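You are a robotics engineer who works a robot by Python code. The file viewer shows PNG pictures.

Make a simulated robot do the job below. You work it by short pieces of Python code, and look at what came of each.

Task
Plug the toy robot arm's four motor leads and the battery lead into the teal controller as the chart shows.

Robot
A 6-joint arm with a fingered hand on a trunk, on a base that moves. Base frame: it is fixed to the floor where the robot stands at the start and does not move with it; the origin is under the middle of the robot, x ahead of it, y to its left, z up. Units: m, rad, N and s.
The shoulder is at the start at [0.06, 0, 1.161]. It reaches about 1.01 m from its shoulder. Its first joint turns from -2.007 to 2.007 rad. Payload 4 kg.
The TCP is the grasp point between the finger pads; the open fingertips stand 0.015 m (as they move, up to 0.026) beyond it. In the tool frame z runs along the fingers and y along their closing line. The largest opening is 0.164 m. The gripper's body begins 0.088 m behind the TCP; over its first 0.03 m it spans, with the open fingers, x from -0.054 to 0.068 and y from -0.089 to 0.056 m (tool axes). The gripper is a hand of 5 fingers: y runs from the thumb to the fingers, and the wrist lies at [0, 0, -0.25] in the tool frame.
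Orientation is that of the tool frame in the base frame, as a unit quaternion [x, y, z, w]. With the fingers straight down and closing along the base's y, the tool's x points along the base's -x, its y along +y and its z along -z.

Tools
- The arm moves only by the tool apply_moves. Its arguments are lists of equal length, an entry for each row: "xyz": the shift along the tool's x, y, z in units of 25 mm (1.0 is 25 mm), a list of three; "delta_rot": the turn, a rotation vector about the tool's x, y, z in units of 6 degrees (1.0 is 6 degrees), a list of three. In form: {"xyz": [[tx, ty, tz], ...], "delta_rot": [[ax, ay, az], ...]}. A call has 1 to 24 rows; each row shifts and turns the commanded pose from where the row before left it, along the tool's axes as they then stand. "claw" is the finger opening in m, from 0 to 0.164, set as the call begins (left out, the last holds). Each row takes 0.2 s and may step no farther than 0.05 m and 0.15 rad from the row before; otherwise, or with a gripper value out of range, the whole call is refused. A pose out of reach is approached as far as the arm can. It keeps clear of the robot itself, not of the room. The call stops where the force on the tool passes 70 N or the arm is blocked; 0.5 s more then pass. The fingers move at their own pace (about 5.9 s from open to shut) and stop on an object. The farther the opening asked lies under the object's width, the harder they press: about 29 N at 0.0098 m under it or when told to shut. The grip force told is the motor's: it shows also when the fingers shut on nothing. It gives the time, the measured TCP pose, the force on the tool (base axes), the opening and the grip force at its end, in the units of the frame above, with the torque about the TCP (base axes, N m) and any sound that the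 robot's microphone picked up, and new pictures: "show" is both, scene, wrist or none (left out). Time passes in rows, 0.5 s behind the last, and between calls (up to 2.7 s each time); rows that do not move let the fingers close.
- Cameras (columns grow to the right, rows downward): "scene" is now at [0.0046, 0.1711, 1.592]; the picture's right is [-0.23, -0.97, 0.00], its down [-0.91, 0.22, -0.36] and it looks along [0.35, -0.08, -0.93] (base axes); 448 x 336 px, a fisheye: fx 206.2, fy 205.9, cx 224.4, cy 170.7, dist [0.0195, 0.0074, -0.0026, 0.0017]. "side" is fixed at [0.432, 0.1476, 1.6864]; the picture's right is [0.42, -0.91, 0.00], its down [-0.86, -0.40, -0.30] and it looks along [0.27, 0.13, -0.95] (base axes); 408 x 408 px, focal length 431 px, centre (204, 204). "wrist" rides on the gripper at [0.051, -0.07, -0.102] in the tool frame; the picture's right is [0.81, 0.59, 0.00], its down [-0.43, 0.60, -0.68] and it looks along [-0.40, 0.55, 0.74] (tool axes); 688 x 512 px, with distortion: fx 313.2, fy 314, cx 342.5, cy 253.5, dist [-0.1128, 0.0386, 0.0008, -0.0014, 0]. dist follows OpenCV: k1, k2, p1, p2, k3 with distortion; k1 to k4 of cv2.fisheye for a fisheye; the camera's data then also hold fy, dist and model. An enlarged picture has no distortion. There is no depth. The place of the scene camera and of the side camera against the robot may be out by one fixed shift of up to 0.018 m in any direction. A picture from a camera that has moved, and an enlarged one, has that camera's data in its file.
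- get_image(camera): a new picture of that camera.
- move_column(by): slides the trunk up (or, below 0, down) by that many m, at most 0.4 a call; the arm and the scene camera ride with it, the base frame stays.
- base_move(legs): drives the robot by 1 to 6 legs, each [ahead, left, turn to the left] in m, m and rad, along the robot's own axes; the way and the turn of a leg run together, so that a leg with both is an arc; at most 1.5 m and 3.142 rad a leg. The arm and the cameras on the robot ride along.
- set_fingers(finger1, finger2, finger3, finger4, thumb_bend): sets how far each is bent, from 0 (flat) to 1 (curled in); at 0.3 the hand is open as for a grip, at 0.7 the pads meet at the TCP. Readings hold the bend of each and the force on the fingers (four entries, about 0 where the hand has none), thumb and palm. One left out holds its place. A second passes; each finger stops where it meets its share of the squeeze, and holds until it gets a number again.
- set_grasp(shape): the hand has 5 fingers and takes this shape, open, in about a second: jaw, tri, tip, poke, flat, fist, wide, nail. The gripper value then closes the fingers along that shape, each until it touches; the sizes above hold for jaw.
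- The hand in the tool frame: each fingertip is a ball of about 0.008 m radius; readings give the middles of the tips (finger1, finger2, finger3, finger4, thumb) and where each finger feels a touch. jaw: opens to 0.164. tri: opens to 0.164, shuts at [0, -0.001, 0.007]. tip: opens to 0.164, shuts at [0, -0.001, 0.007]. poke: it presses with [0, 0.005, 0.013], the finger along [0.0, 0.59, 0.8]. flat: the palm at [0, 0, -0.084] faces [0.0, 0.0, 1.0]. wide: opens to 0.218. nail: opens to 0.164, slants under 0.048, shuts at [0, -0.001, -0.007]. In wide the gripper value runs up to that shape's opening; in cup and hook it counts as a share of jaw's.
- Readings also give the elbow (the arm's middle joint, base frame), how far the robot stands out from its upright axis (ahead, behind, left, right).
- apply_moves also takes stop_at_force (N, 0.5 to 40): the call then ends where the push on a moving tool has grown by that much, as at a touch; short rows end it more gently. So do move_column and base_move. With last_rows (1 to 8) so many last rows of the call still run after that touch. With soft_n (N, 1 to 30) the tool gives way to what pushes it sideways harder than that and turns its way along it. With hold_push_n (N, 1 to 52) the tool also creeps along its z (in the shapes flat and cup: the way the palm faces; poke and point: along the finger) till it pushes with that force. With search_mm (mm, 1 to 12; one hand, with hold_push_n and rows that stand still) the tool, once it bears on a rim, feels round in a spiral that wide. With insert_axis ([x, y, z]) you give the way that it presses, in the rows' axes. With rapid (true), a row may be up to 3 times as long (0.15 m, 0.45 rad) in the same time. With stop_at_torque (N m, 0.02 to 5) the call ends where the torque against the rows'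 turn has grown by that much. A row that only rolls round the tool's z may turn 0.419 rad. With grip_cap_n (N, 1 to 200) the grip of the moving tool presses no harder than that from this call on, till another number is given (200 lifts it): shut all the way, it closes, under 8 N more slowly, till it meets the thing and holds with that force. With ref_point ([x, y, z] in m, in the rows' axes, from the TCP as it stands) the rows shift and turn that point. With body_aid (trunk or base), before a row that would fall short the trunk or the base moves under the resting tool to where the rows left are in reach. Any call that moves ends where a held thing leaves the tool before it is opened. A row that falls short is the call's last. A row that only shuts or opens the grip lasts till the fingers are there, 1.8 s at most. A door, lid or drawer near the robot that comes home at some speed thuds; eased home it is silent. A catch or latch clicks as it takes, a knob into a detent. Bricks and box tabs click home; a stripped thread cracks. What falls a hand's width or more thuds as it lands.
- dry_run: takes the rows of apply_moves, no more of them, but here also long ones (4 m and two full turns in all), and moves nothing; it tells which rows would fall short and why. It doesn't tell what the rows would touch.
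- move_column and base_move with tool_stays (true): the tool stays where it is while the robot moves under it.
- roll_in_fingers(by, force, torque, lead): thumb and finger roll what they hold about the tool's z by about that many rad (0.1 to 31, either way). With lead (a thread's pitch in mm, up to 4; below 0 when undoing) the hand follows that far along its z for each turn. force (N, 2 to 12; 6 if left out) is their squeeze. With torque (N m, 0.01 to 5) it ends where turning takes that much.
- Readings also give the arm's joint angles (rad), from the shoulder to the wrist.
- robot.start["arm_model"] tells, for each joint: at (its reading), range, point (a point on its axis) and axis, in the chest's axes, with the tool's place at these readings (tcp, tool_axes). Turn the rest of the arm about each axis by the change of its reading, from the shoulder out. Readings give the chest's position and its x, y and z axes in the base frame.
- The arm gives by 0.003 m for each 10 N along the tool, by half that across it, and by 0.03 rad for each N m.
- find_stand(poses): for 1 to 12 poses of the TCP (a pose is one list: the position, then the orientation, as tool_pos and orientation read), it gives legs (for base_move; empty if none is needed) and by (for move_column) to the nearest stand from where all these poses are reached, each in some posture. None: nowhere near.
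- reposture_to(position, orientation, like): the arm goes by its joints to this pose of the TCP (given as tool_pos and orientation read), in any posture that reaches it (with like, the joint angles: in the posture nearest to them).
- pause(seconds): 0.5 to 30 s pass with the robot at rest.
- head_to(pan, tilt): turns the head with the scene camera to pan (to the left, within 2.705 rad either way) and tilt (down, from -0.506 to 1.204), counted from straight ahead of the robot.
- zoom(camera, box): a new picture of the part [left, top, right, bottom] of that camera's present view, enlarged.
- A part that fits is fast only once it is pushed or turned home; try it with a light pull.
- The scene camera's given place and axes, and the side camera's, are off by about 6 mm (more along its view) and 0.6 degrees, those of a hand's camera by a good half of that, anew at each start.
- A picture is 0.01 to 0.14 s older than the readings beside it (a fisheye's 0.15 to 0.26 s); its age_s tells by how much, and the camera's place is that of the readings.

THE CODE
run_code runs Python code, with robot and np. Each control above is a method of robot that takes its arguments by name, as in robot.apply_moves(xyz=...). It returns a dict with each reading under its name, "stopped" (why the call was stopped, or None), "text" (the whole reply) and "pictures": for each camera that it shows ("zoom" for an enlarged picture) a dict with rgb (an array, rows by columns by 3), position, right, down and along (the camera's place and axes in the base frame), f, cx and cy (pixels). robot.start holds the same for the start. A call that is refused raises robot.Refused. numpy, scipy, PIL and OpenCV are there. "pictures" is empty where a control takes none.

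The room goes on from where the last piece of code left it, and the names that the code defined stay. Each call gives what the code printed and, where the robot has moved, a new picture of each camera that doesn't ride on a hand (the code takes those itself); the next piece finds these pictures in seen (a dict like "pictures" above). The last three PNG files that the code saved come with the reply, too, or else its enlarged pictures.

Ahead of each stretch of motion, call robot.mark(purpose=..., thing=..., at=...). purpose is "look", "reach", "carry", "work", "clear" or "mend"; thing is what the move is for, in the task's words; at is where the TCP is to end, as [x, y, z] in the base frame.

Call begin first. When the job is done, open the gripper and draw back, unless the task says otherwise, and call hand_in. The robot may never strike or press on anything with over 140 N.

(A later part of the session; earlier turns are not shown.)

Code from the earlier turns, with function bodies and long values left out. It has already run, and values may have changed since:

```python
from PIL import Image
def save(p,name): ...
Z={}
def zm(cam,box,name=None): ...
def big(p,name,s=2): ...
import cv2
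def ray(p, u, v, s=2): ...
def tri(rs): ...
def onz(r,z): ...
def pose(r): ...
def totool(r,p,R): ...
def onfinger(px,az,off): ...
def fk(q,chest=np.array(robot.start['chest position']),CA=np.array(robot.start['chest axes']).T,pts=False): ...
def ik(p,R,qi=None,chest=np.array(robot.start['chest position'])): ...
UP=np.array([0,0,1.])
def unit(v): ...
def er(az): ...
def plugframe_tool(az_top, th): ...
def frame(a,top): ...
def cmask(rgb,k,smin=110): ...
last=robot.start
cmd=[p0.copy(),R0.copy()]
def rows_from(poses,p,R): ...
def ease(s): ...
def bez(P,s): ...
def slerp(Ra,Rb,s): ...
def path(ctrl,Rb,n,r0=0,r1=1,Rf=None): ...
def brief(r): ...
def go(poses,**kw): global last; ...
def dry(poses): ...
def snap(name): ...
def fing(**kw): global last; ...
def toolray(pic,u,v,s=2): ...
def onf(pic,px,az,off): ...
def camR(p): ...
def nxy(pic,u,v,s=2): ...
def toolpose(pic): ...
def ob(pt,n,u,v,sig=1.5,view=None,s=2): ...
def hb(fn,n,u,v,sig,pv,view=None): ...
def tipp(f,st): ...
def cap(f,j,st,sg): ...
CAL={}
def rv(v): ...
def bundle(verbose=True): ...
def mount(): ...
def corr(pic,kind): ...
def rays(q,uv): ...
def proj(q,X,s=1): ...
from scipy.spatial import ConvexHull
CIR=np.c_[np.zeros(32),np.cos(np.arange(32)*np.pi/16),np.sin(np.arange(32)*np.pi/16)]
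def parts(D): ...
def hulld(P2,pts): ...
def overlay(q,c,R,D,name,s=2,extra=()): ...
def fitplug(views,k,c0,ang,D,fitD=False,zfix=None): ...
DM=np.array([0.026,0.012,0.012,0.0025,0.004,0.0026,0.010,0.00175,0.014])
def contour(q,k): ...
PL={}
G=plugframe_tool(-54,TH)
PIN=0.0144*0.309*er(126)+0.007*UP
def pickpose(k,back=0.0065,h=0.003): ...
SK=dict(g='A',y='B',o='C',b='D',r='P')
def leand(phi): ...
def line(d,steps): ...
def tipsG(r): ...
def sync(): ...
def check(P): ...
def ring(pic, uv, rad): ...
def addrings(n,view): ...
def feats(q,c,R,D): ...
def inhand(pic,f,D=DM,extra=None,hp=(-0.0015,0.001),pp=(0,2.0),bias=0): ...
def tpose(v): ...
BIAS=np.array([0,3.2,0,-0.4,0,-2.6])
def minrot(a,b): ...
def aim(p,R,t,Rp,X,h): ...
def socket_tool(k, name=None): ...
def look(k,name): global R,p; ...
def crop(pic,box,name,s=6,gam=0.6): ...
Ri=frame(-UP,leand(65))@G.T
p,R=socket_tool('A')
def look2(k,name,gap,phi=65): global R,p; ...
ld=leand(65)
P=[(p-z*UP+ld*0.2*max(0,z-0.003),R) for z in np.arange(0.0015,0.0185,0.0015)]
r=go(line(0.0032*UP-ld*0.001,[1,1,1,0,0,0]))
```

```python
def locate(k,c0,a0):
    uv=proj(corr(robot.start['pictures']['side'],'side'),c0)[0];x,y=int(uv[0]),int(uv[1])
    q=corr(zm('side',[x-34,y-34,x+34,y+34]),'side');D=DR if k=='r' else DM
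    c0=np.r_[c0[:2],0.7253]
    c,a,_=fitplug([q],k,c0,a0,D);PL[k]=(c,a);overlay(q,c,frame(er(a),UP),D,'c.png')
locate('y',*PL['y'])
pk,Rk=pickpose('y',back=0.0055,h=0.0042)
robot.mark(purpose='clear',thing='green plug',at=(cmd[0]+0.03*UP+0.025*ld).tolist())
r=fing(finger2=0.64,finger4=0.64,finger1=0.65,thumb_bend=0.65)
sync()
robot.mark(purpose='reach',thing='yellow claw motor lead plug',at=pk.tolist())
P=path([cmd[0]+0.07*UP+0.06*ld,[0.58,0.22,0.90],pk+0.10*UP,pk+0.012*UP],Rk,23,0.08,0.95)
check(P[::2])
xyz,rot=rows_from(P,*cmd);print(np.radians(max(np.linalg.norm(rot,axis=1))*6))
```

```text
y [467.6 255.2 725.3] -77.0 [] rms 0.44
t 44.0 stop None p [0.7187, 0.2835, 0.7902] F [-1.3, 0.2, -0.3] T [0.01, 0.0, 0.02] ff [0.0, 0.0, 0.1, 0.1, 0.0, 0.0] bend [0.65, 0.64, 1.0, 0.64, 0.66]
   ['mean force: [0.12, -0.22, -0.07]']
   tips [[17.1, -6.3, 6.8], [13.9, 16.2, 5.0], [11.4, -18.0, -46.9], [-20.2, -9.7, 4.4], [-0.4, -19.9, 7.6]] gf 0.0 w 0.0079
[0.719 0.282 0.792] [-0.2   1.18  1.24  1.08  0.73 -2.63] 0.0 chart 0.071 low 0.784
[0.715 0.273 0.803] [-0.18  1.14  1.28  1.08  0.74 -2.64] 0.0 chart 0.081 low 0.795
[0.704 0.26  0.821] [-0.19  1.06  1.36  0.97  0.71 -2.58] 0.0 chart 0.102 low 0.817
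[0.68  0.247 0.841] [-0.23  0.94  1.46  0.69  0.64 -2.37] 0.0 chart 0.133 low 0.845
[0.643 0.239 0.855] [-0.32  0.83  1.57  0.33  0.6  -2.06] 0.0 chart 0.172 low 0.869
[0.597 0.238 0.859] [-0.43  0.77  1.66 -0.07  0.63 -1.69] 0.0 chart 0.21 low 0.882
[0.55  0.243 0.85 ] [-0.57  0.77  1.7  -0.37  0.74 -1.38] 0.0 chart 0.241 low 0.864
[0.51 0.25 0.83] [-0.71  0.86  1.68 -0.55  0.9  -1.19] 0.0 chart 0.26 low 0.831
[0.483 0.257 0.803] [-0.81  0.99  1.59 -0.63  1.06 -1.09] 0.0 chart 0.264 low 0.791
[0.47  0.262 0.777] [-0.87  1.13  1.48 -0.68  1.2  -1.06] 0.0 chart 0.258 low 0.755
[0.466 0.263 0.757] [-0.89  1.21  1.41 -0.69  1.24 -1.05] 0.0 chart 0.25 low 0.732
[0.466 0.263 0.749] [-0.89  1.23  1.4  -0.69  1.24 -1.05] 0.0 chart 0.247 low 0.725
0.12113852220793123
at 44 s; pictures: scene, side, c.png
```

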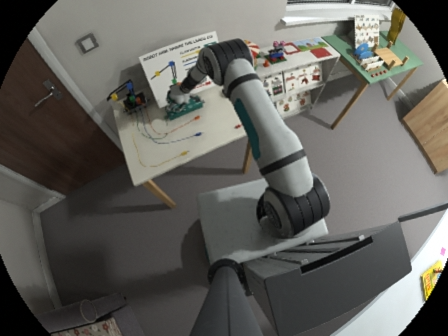

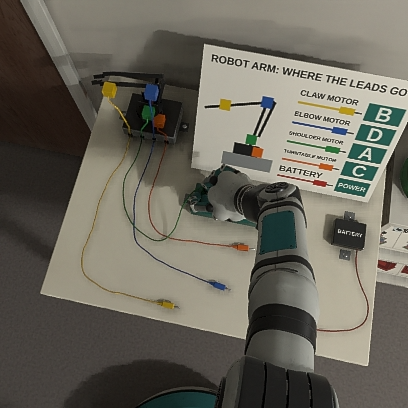

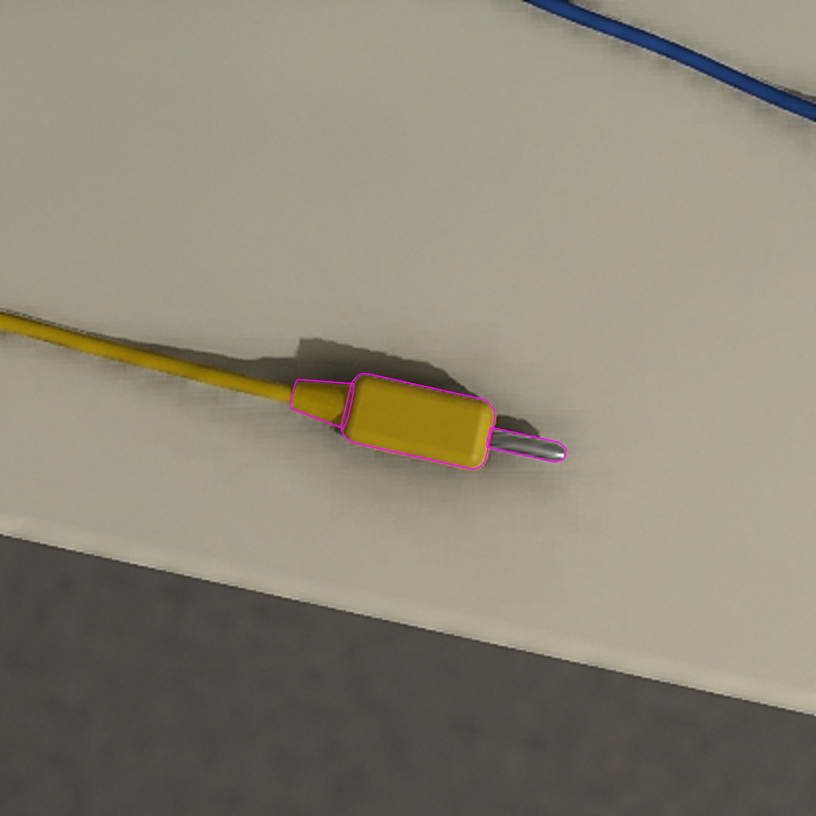

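```python
r=go(P)
def hover(k,name):
    D=DR if k=='r' else DM
    q=corr(zm('wrist',[260,165,420,285],name),'w');c,a=PL[k];overlay(q,c,frame(er(a),UP),D,'a.png')
    print(tipsG(last))
    p,R=toolpose(Z[name]);print('plug in G',(R.T@(c-p)-PIN)@G*1000)
hover('y','y1')
big(zm('scene',[140,82,205,140]),'b.png')
```

```text
t 49.0 stop None p [0.4658, 0.2617, 0.7483] F [0.1, -0.4, 0.3] T [0.02, -0.02, -0.01] ff [0.0, 0.0, 0.1, 0.1, 0.0, 0.0] bend [0.65, 0.64, 1.0, 0.64, 0.65]
   ["joints allow a turn about the tool's z of: [4.014, -1.92]"]
   err mm [-0.0323 -1.3302 -1.1084] deg [ 0.135  -0.1552  0.2192]
[[ 12.4 -10.1  15.1]
 [ -2.2 -20.2  -0.6]
 [-24.8   1.4  54.3]
 [ -1.5  19.2  -0.4]
 [ 11.7  10.7  14.2]]
plug in G [  6.7136  -0.2047 -14.9365]
at 49 s; pictures: scene, side, a.png, b.png
```

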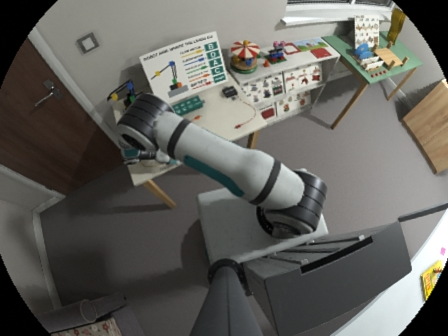

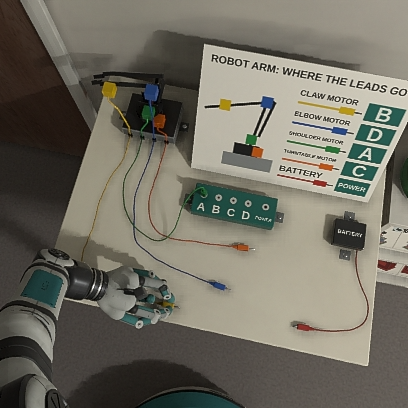

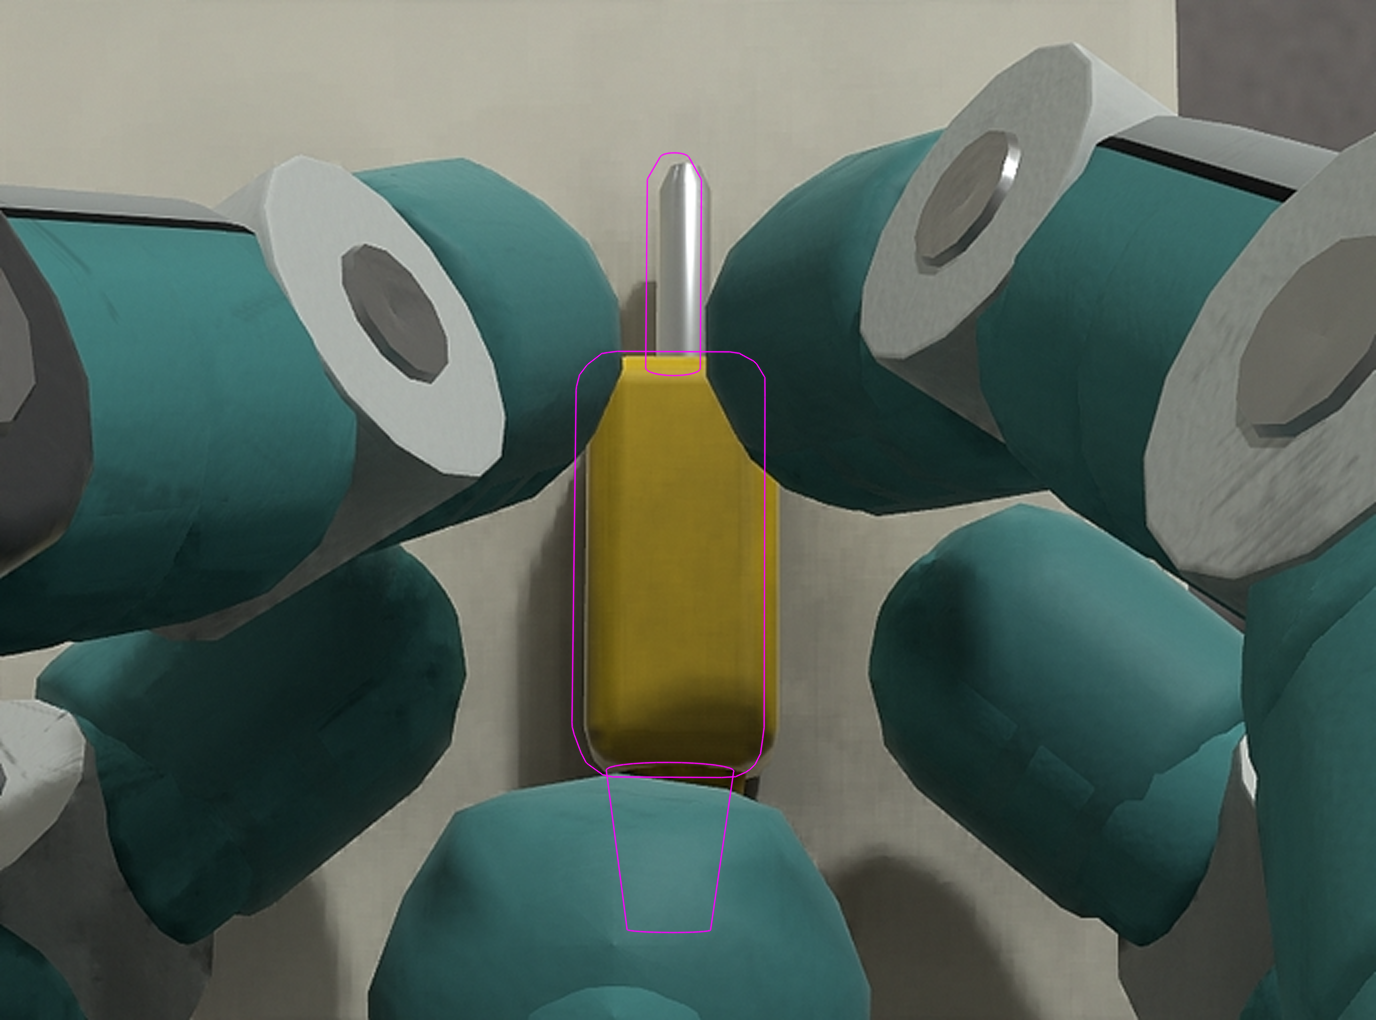

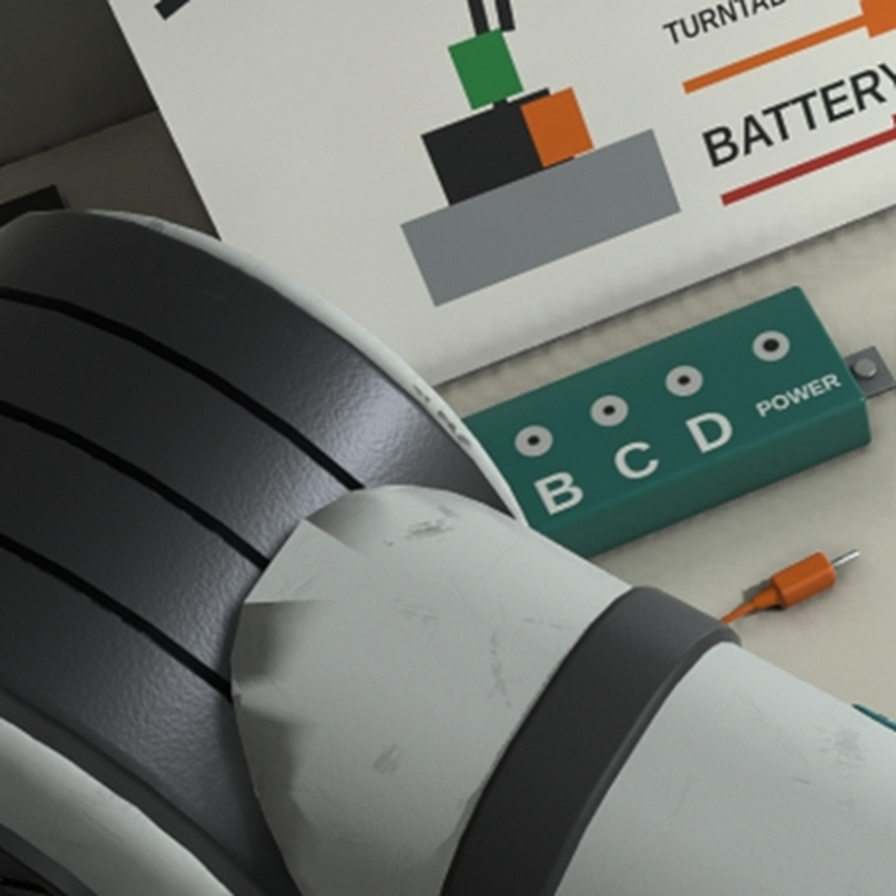

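```python
def descend(dG,**kw):
    d=cmd[1]@G@np.array(dG)/1000;h=d*[1,1,0]
    return go([(cmd[0]+h*min(1,2*s)+d[2]*s*UP,cmd[1]) for s in (0.3,0.62,0.87,1.0)],**kw)
r=descend([1.0,-0.9,-11.3],stop_at_force=7)
print(tipsG(r));big(zm('wrist',[260,165,420,285],'y2'),'b.png')
r=fing(finger2=0.78,finger4=0.78)
print(tipsG(r));big(zm('wrist',[260,165,420,285],'y3'),'a.png')
```

```text
t 50.3 stop None p [0.4653, 0.2617, 0.7383] F [-0.1, 0.8, 0.4] T [0.0, -0.01, 0.04] ff [0.0, 0.0, 0.0, 0.0, 0.0, 0.0] bend [0.65, 0.64, 1.0, 0.64, 0.65]
   ["joints allow a turn about the tool's z of: [4.014, -1.92]"]
   err mm [ 0.12   -0.1536  0.1916] deg [ 0.0876 -0.1457  0.2624]
[[ 12.4 -10.1  15.1]
 [ -2.2 -20.2  -0.6]
 [-24.8   1.4  54.3]
 [ -1.5  19.2  -0.4]
 [ 11.7  10.7  14.2]]
t 51.4 stop None p [0.4651, 0.2619, 0.7384] F [-0.3, -0.3, 0.4] T [0.02, -0.03, 0.0] ff [0.0, 8.6, 0.1, 8.6, 0.1, 0.1] bend [0.65, 0.7, 1.0, 0.7, 0.65]
   ['mean force: [0.07, 0.16, -0.19]', 'touch: [-, [0.0039, 0.0048, 0.0045], -, [-0.0061, -0.0021, 0.0041], -]']
   tips [[17.1, -6.3, 6.8], [8.2, 7.6, 3.2], [11.4, -18.0, -46.9], [-11.0, -5.9, 4.5], [-0.5, -17.6, 6.8]] gf 8.7 w 0.0062
[[ 12.4 -10.1  15.1]
 [ -0.9 -11.1   4.8]
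 [-24.8   1.4  54.3]
 [ -0.1  12.4   3.7]
 [ 11.7  10.7  14.2]]
at 51 s; pictures: scene, side, b.png, a.png
```

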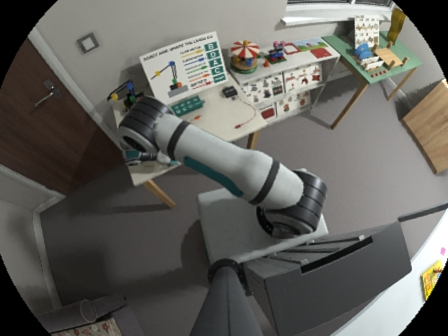

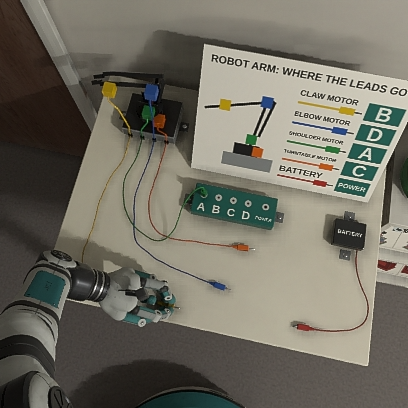

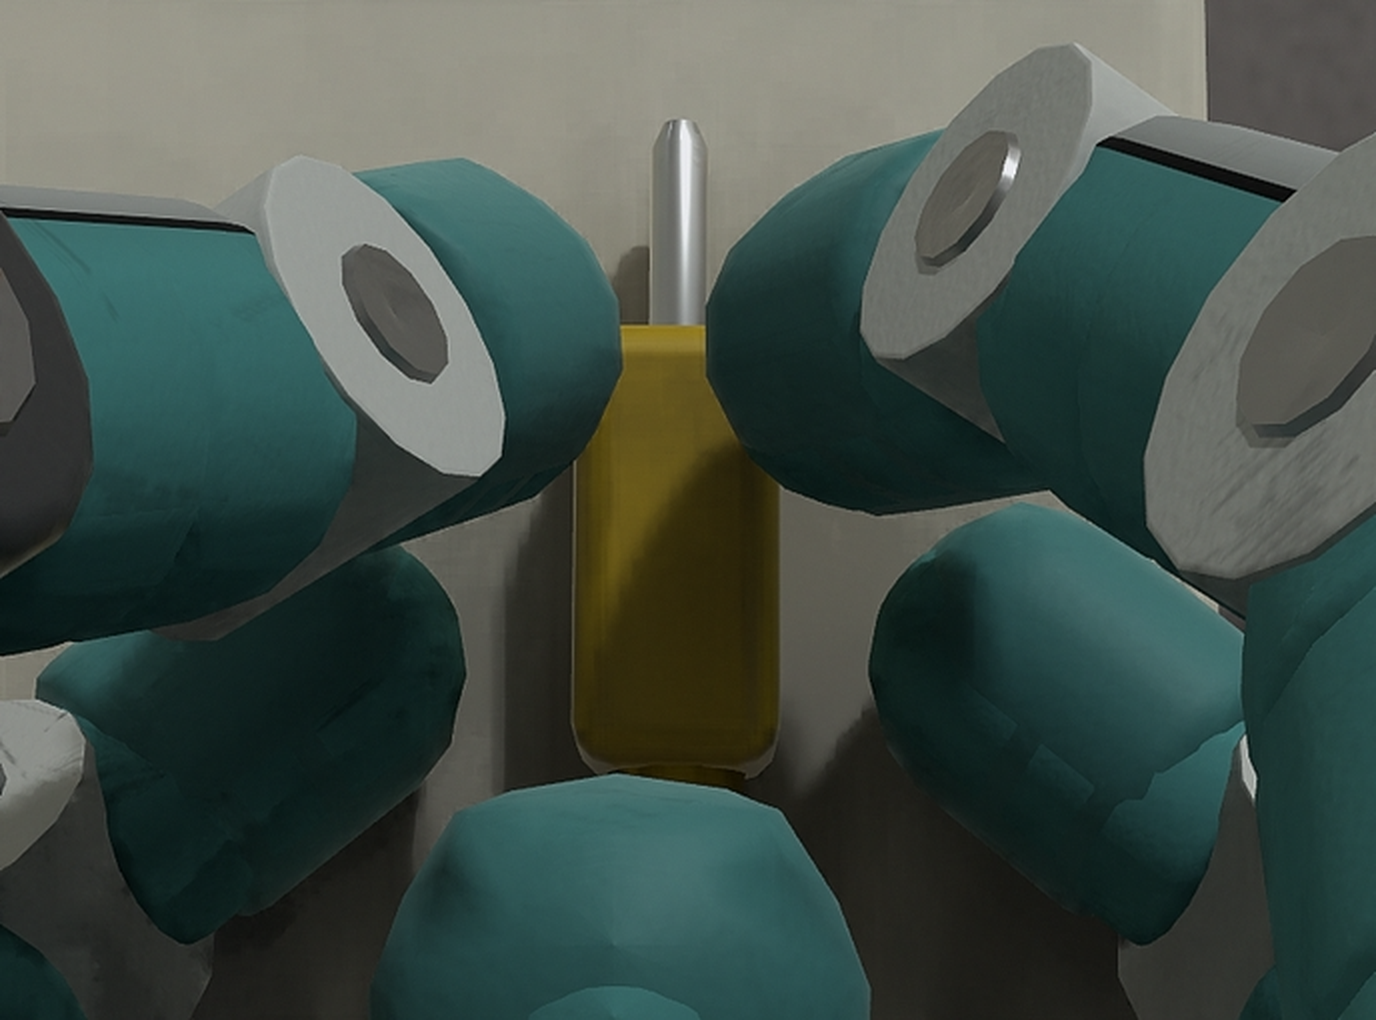

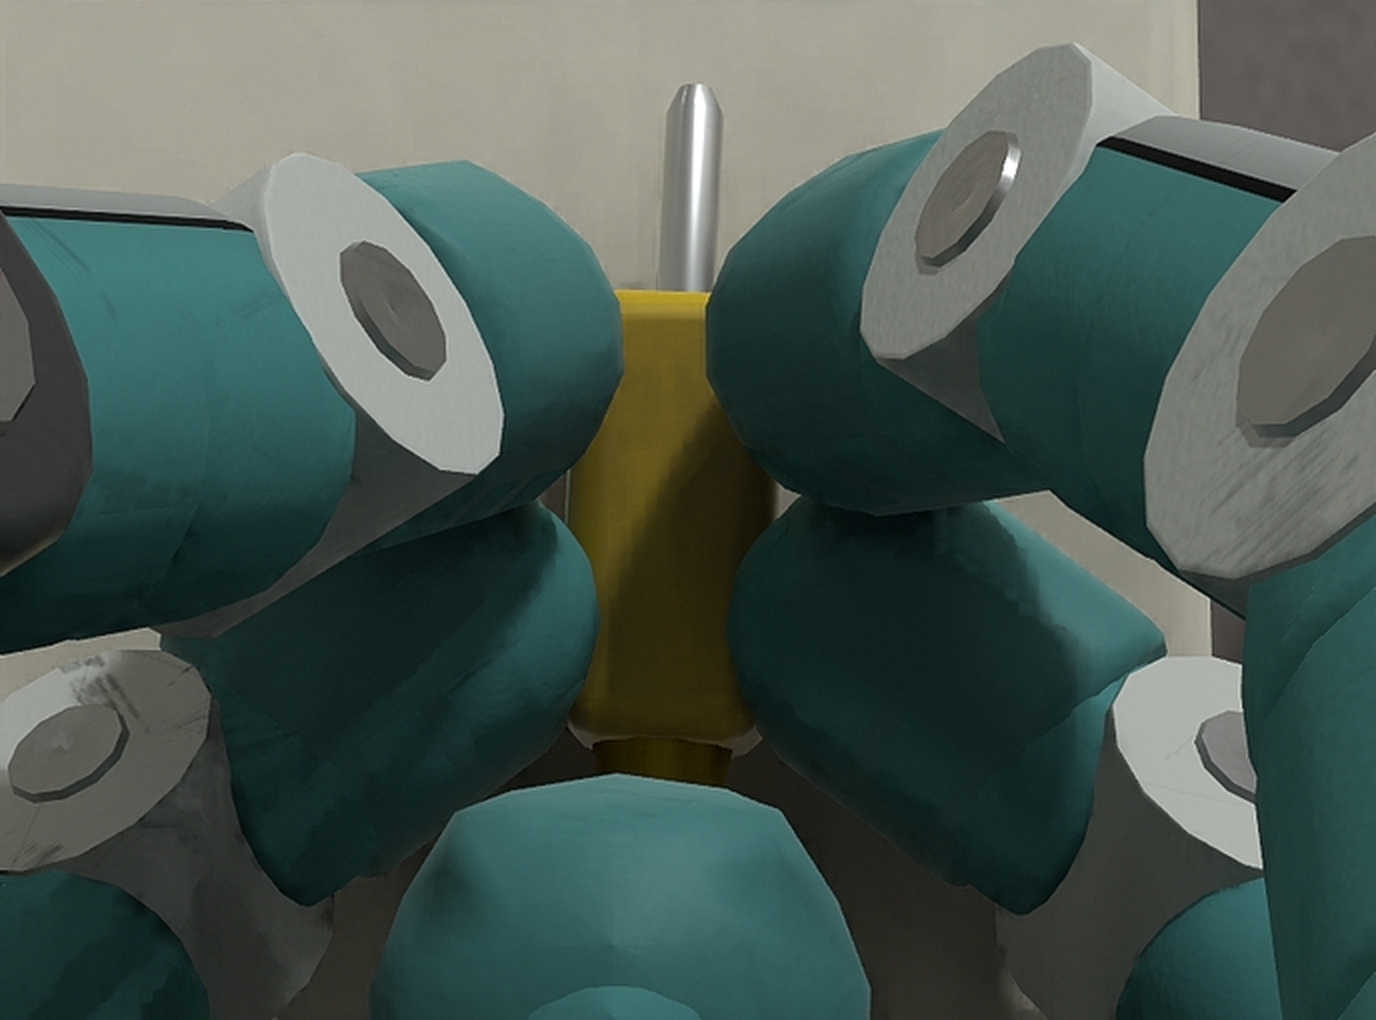

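```python
inhand(Z['y2'],[681,120,678,325,674,767],bias=BIAS,hp=(-0.004,0.005),pp=(0,0.1))
t,Rp=inhand(Z['y3'],[696,84,686,292,660,740],bias=BIAS,hp=(-0.001,0.005),pp=(0,3))
print(last['touch'])
big(zm('side',[132,268,200,336]),'a.png');big(zm('scene',[160,135,200,170]),'b.png')
```

```text
centre [ 5.  -0.7 -4.2] pitch,yaw [ 0.  -0.4] tipG [32.  -0.8 -4.2] res [-0.3 -0.9  0.4  1.3 -0.1 -0.4 -0.   0.2]
centre [ 5.9 -0.5 -0.5] pitch,yaw [ 1.  -2.8] tipG [32.9 -1.8 -1. ] res [ 0.4 -0.1 -0.6  0.1  0.2 -0.   0.1  0.3]
[None, [0.0039, 0.0048, 0.0045], None, [-0.0061, -0.0021, 0.0041], None]
at 51 s; pictures: a.png, b.png
```

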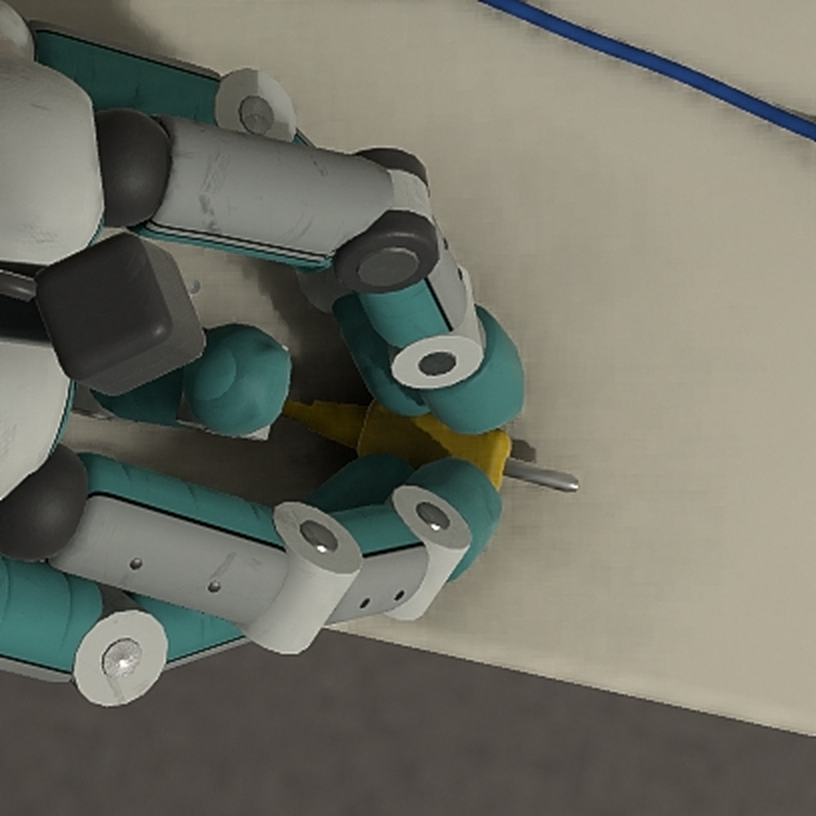

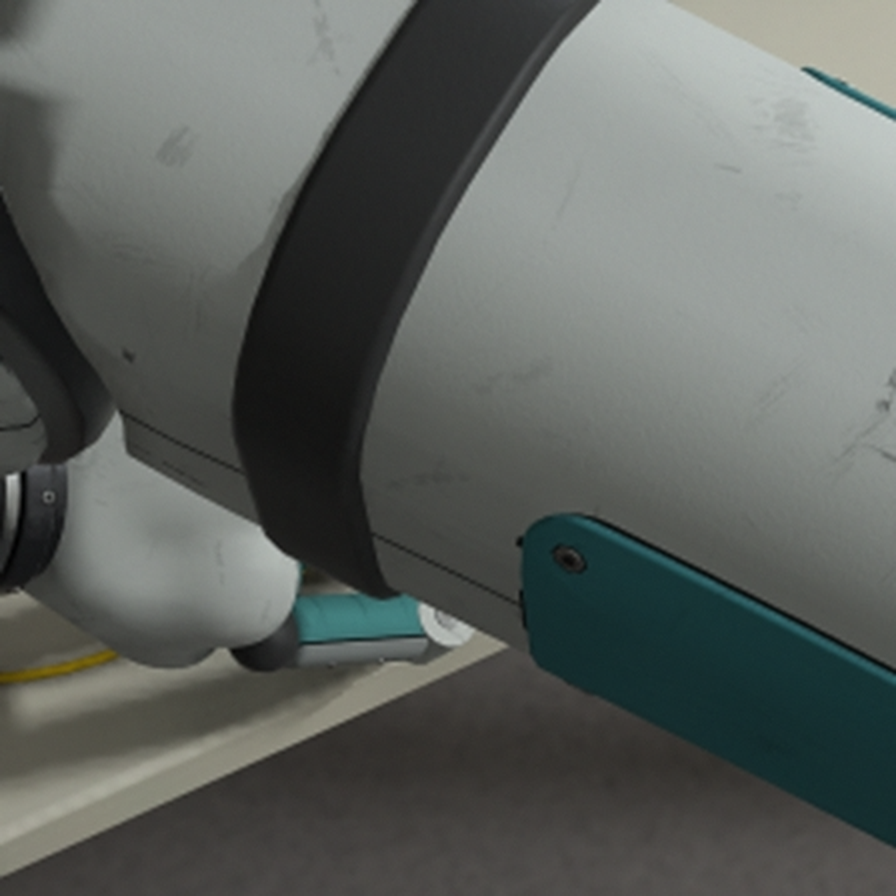

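```python
q=zm('wrist',[260,165,420,285],'y3b')
m1,m2=cmask(Z['y3']['rgb'],'y',130),cmask(q['rgb'],'y',130)
creep=abs(np.nonzero(m1[:,330])[0].min()-np.nonzero(m2[:,330])[0].min());print('creep px',creep)
def carry(k,phi=65,n=22,h=0.008,via=None,do=True):
    global Ri
    sync();X=CAL['X'+SK[k]]
    Ri=frame(-UP,leand(phi))@G.T
    tg,R2=aim(None,Ri,t,Rp,X,h)
    P=path([cmd[0]+0.11*UP]+(via or [])+[tg+[-0.02,-0.02,0.08],tg],R2,n,0.06,0.95)
    if not do: return P
    robot.mark(purpose='carry',thing=NAME[k]+' to socket '+SN[k],at=tg.tolist())
    return go(P)
NAME=dict(g='green shoulder motor lead plug',y='yellow claw motor lead plug',o='orange turntable motor lead plug',b='blue elbow motor lead plug',r='red battery lead plug')
SN=dict(SK,r='POWER')
if creep<=2:
    r=carry('y')
    look('B','y4')
    big(zm('wrist',[260,165,420,285],'y4_p'),'b.png')
    big(zm('side',[184,163,252,231],'y4_side'),'c.png')
```

```text
creep px 0
t 56.2 stop None p [0.7268, 0.2445, 0.7926] F [-0.4, -0.4, 0.0] T [0.03, -0.02, 0.02] ff [0.0, 8.5, 0.0, 8.5, 0.0, 0.0] bend [0.65, 0.7, 1.0, 0.7, 0.65]
   ['touch: [-, [0.005, 0.0052, 0.0035], -, [-0.005, -0.0023, 0.0043], -]', "joints allow a turn about the tool's z of: [5.585, -0.175]"]
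   err mm [-0.2978 -2.3106 -0.5606] deg [ 0.1426  0.2986 -0.325 ]
[[ 12.4 -10.1  15.1]
 [ -0.9 -11.1   4.8]
 [-24.8   1.4  54.3]
 [ -1.   11.1   4.1]
 [ 11.7  10.7  14.2]]
rings ['D'] shift [-0.04  0.15  0.14] res [-0. -0.]
hole-tip [ 6.3956 -0.7698 -0.7681] axis [-0.0074 -0.0008 -1.    ] [ 0.5972 -0.6959 -1.546 ]
at 56 s; pictures: scene, side, a.png, b.png, c.png
```

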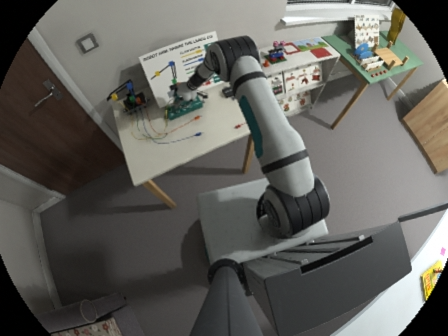

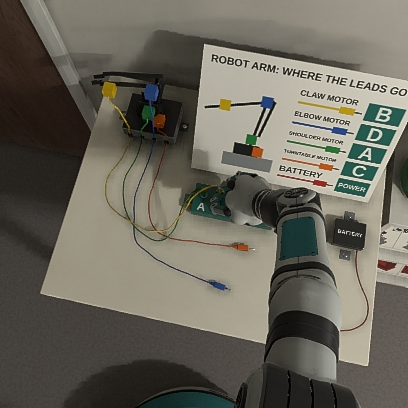

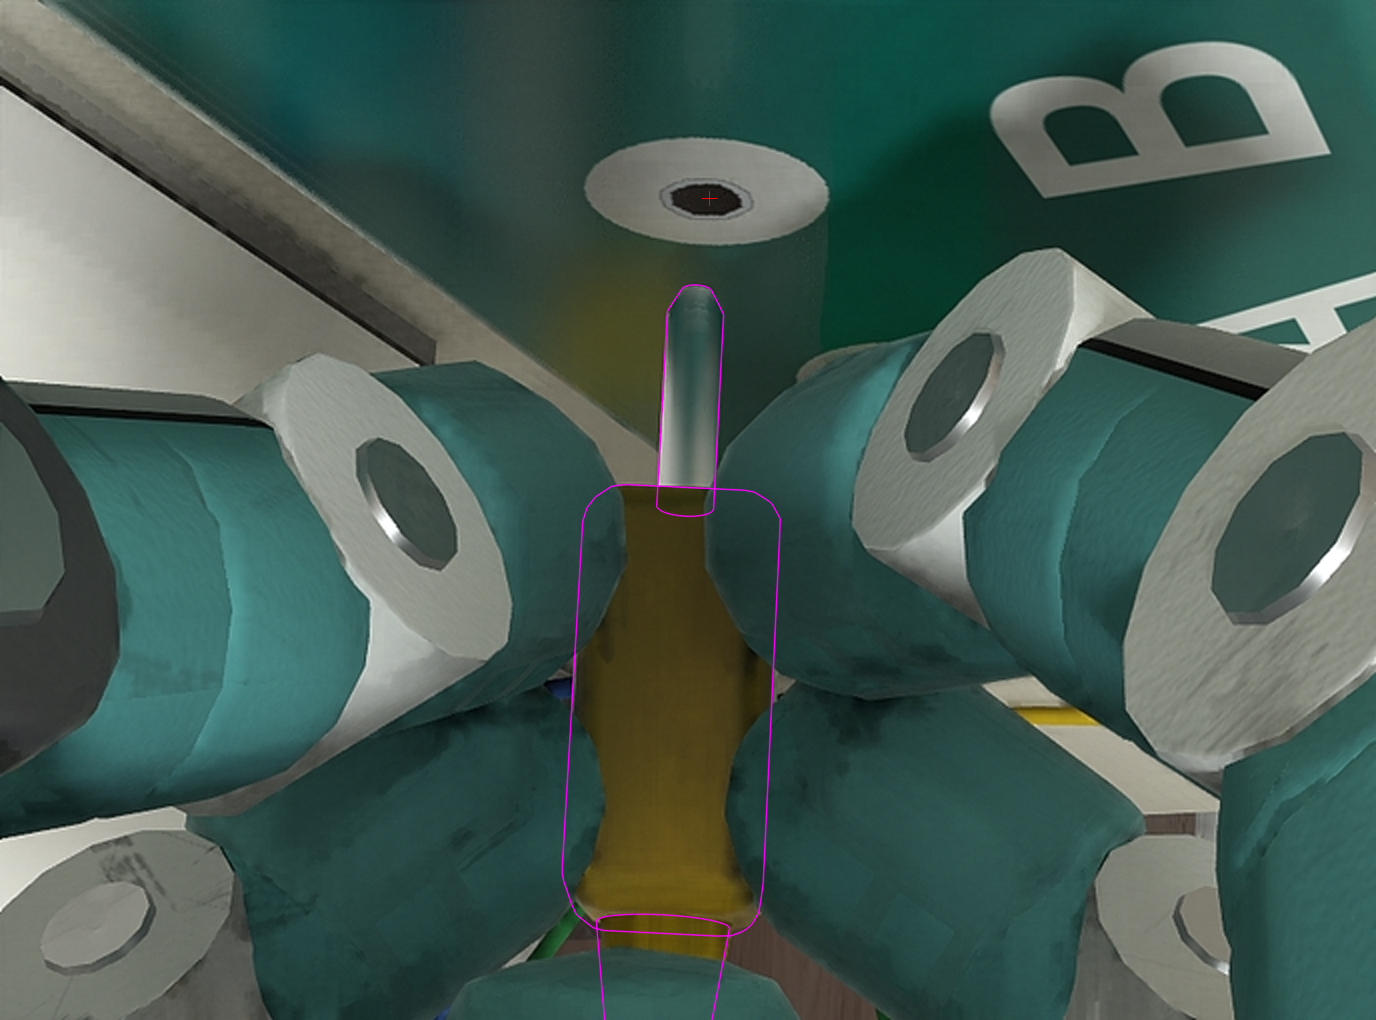

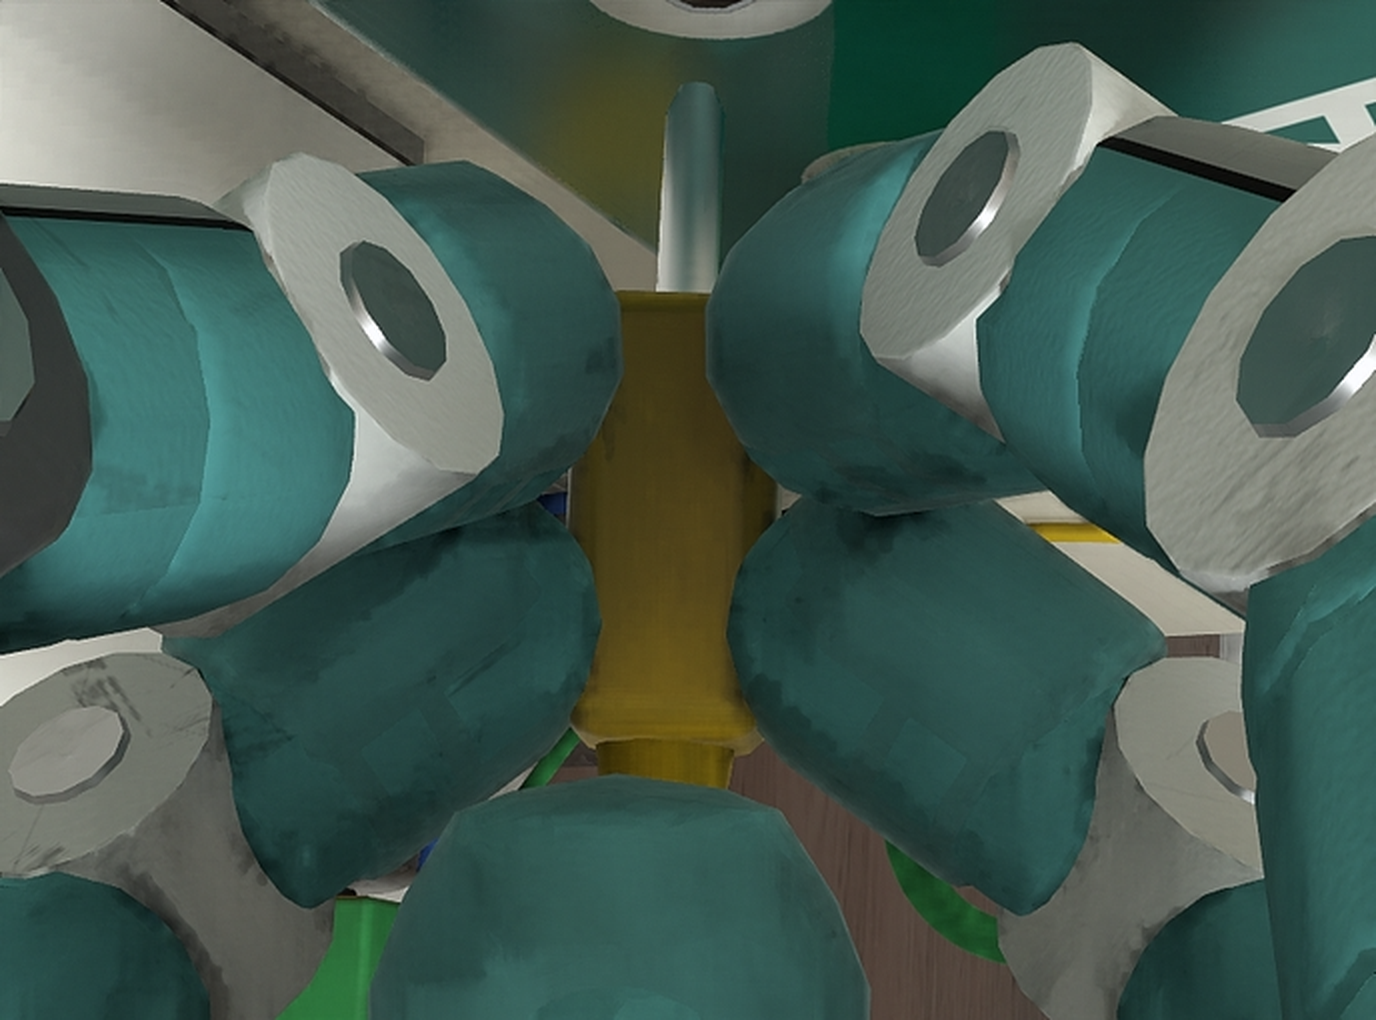

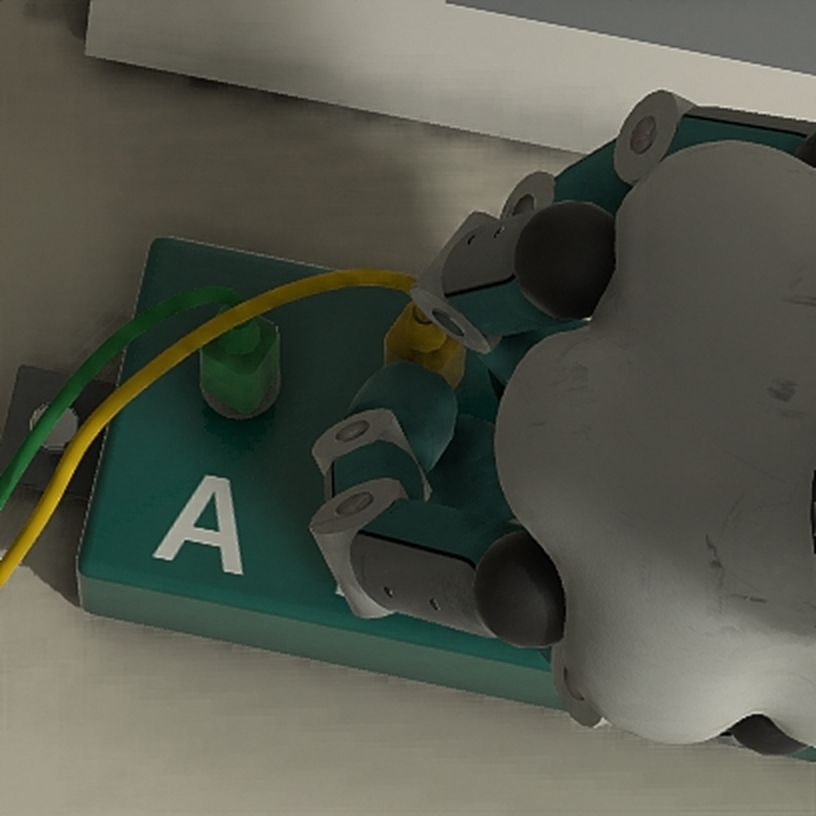

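```python
def sidecheck(name,k,done):
    qs=corr(Z[name],'side');s=6
    im=(255*(qs['rgb']/255.)**0.6).astype(np.uint8);im=cv2.resize(im,None,fx=s,fy=s,interpolation=cv2.INTER_CUBIC)
    D=DR if k=='r' else DM
    items=[(p+R@(t-(D[0]/2+D[8])*Rp[:,0]),R@Rp,D)]+[(CAL['X'+d]+0.013*UP,frame(-UP,leand(65)),DM) for d in done]
    for c,RR_,DD in items:
        for P_ in (CIR*DD[5]+[-DD[0]/2-DD[6],0,0],parts(DD)[0]):
            P2=proj(qs,c+P_@RR_.T,s);h=P2[ConvexHull(P2).vertices]
            cv2.polylines(im,[(h*16).astype(np.int32)],True,(255,0,255),1,cv2.LINE_AA,4)
    u,v=proj(qs,items[0][0],s)[0].astype(int)
    Image.fromarray(im[max(0,v-350):v+350,max(0,u-800):u+300]).save('b.png')
sidecheck('y4_side','y','A')
```

```text
at 56 s; pictures: b.png
```

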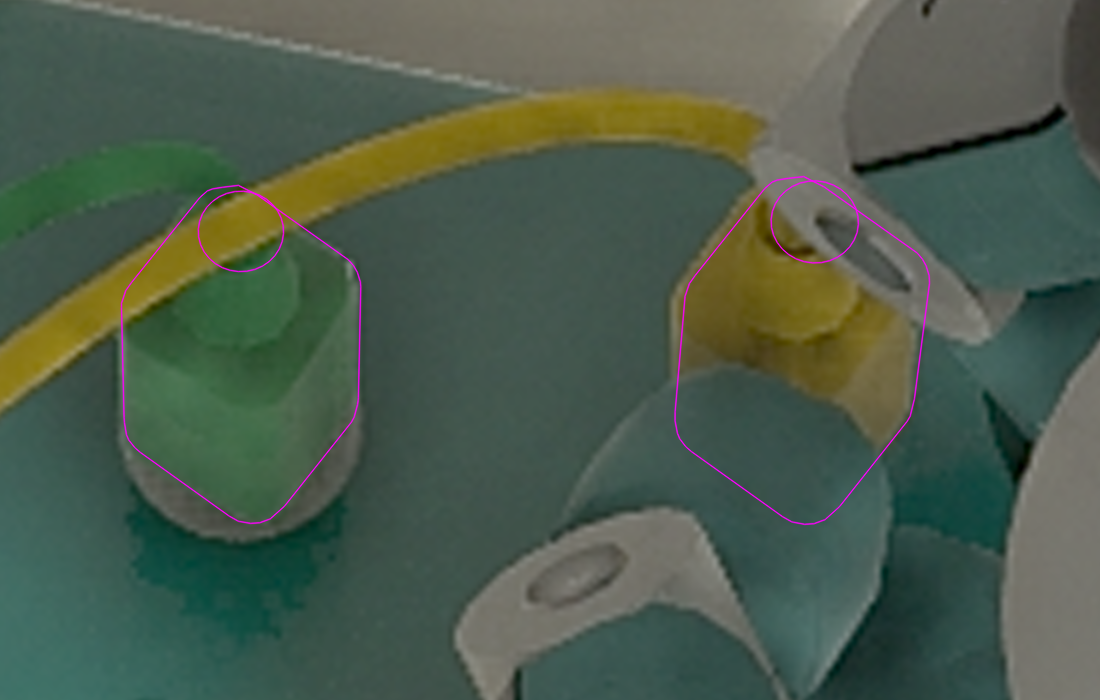

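```python
def insert(k,h,side,top,depth=0.0095):
    cmd[0],cmd[1]=p,R
    dxy=(R@G@[0,side/1000,top/1000])*[1,1,0];l=(R@G[:,2])*[1,1,0]
    zs=[0.35*h,0.7*h,h-0.0005]+list(h+np.linspace(0.001,depth,6))
    robot.mark(purpose='work',thing=NAME[k]+' into socket '+SN[k],at=(p+dxy-zs[-1]*UP).tolist())
    return go([(p+dxy*min(1,(i+1)/2)-z*UP+l*0.2*max(0,z-h-depth+0.003),R) for i,z in enumerate(zs)],stop_at_force=7)
r=insert('y',0.0066,-0.6,-0.2)
look('B','y5')
zm('side',[184,163,252,231],'y5_side');sidecheck('y5_side','y','A')
```

```text
t 58.3 stop None p [0.7267, 0.2453, 0.7784] F [0.2, -1.1, 2.9] T [0.04, 0.03, 0.02] ff [0.0, 9.4, 0.0, 9.4, 0.0, 0.0] bend [0.65, 0.7, 1.0, 0.7, 0.65]
   ['touch: [-, [0.0036, 0.005, 0.0041], -, [-0.0062, -0.0026, 0.0038], -]', "joints allow a turn about the tool's z of: [5.76, -0.175]"]
   err mm [-0.3246 -0.5495  2.8854] deg [ 0.1912 -0.1268 -0.1333]
[[ 12.4 -10.1  15.1]
 [ -0.9 -11.1   4.8]
 [-24.8   1.4  54.3]
 [ -0.9  11.3   3.4]
 [ 11.7  10.7  14.2]]
rings [] shift [0. 0. 0.] res []
hole-tip [-8.3615  0.396  -0.5623] axis [-0.005   0.0013 -1.    ] [0.031  0.2372 1.2835]
at 58 s; pictures: scene, side, a.png, b.png
```

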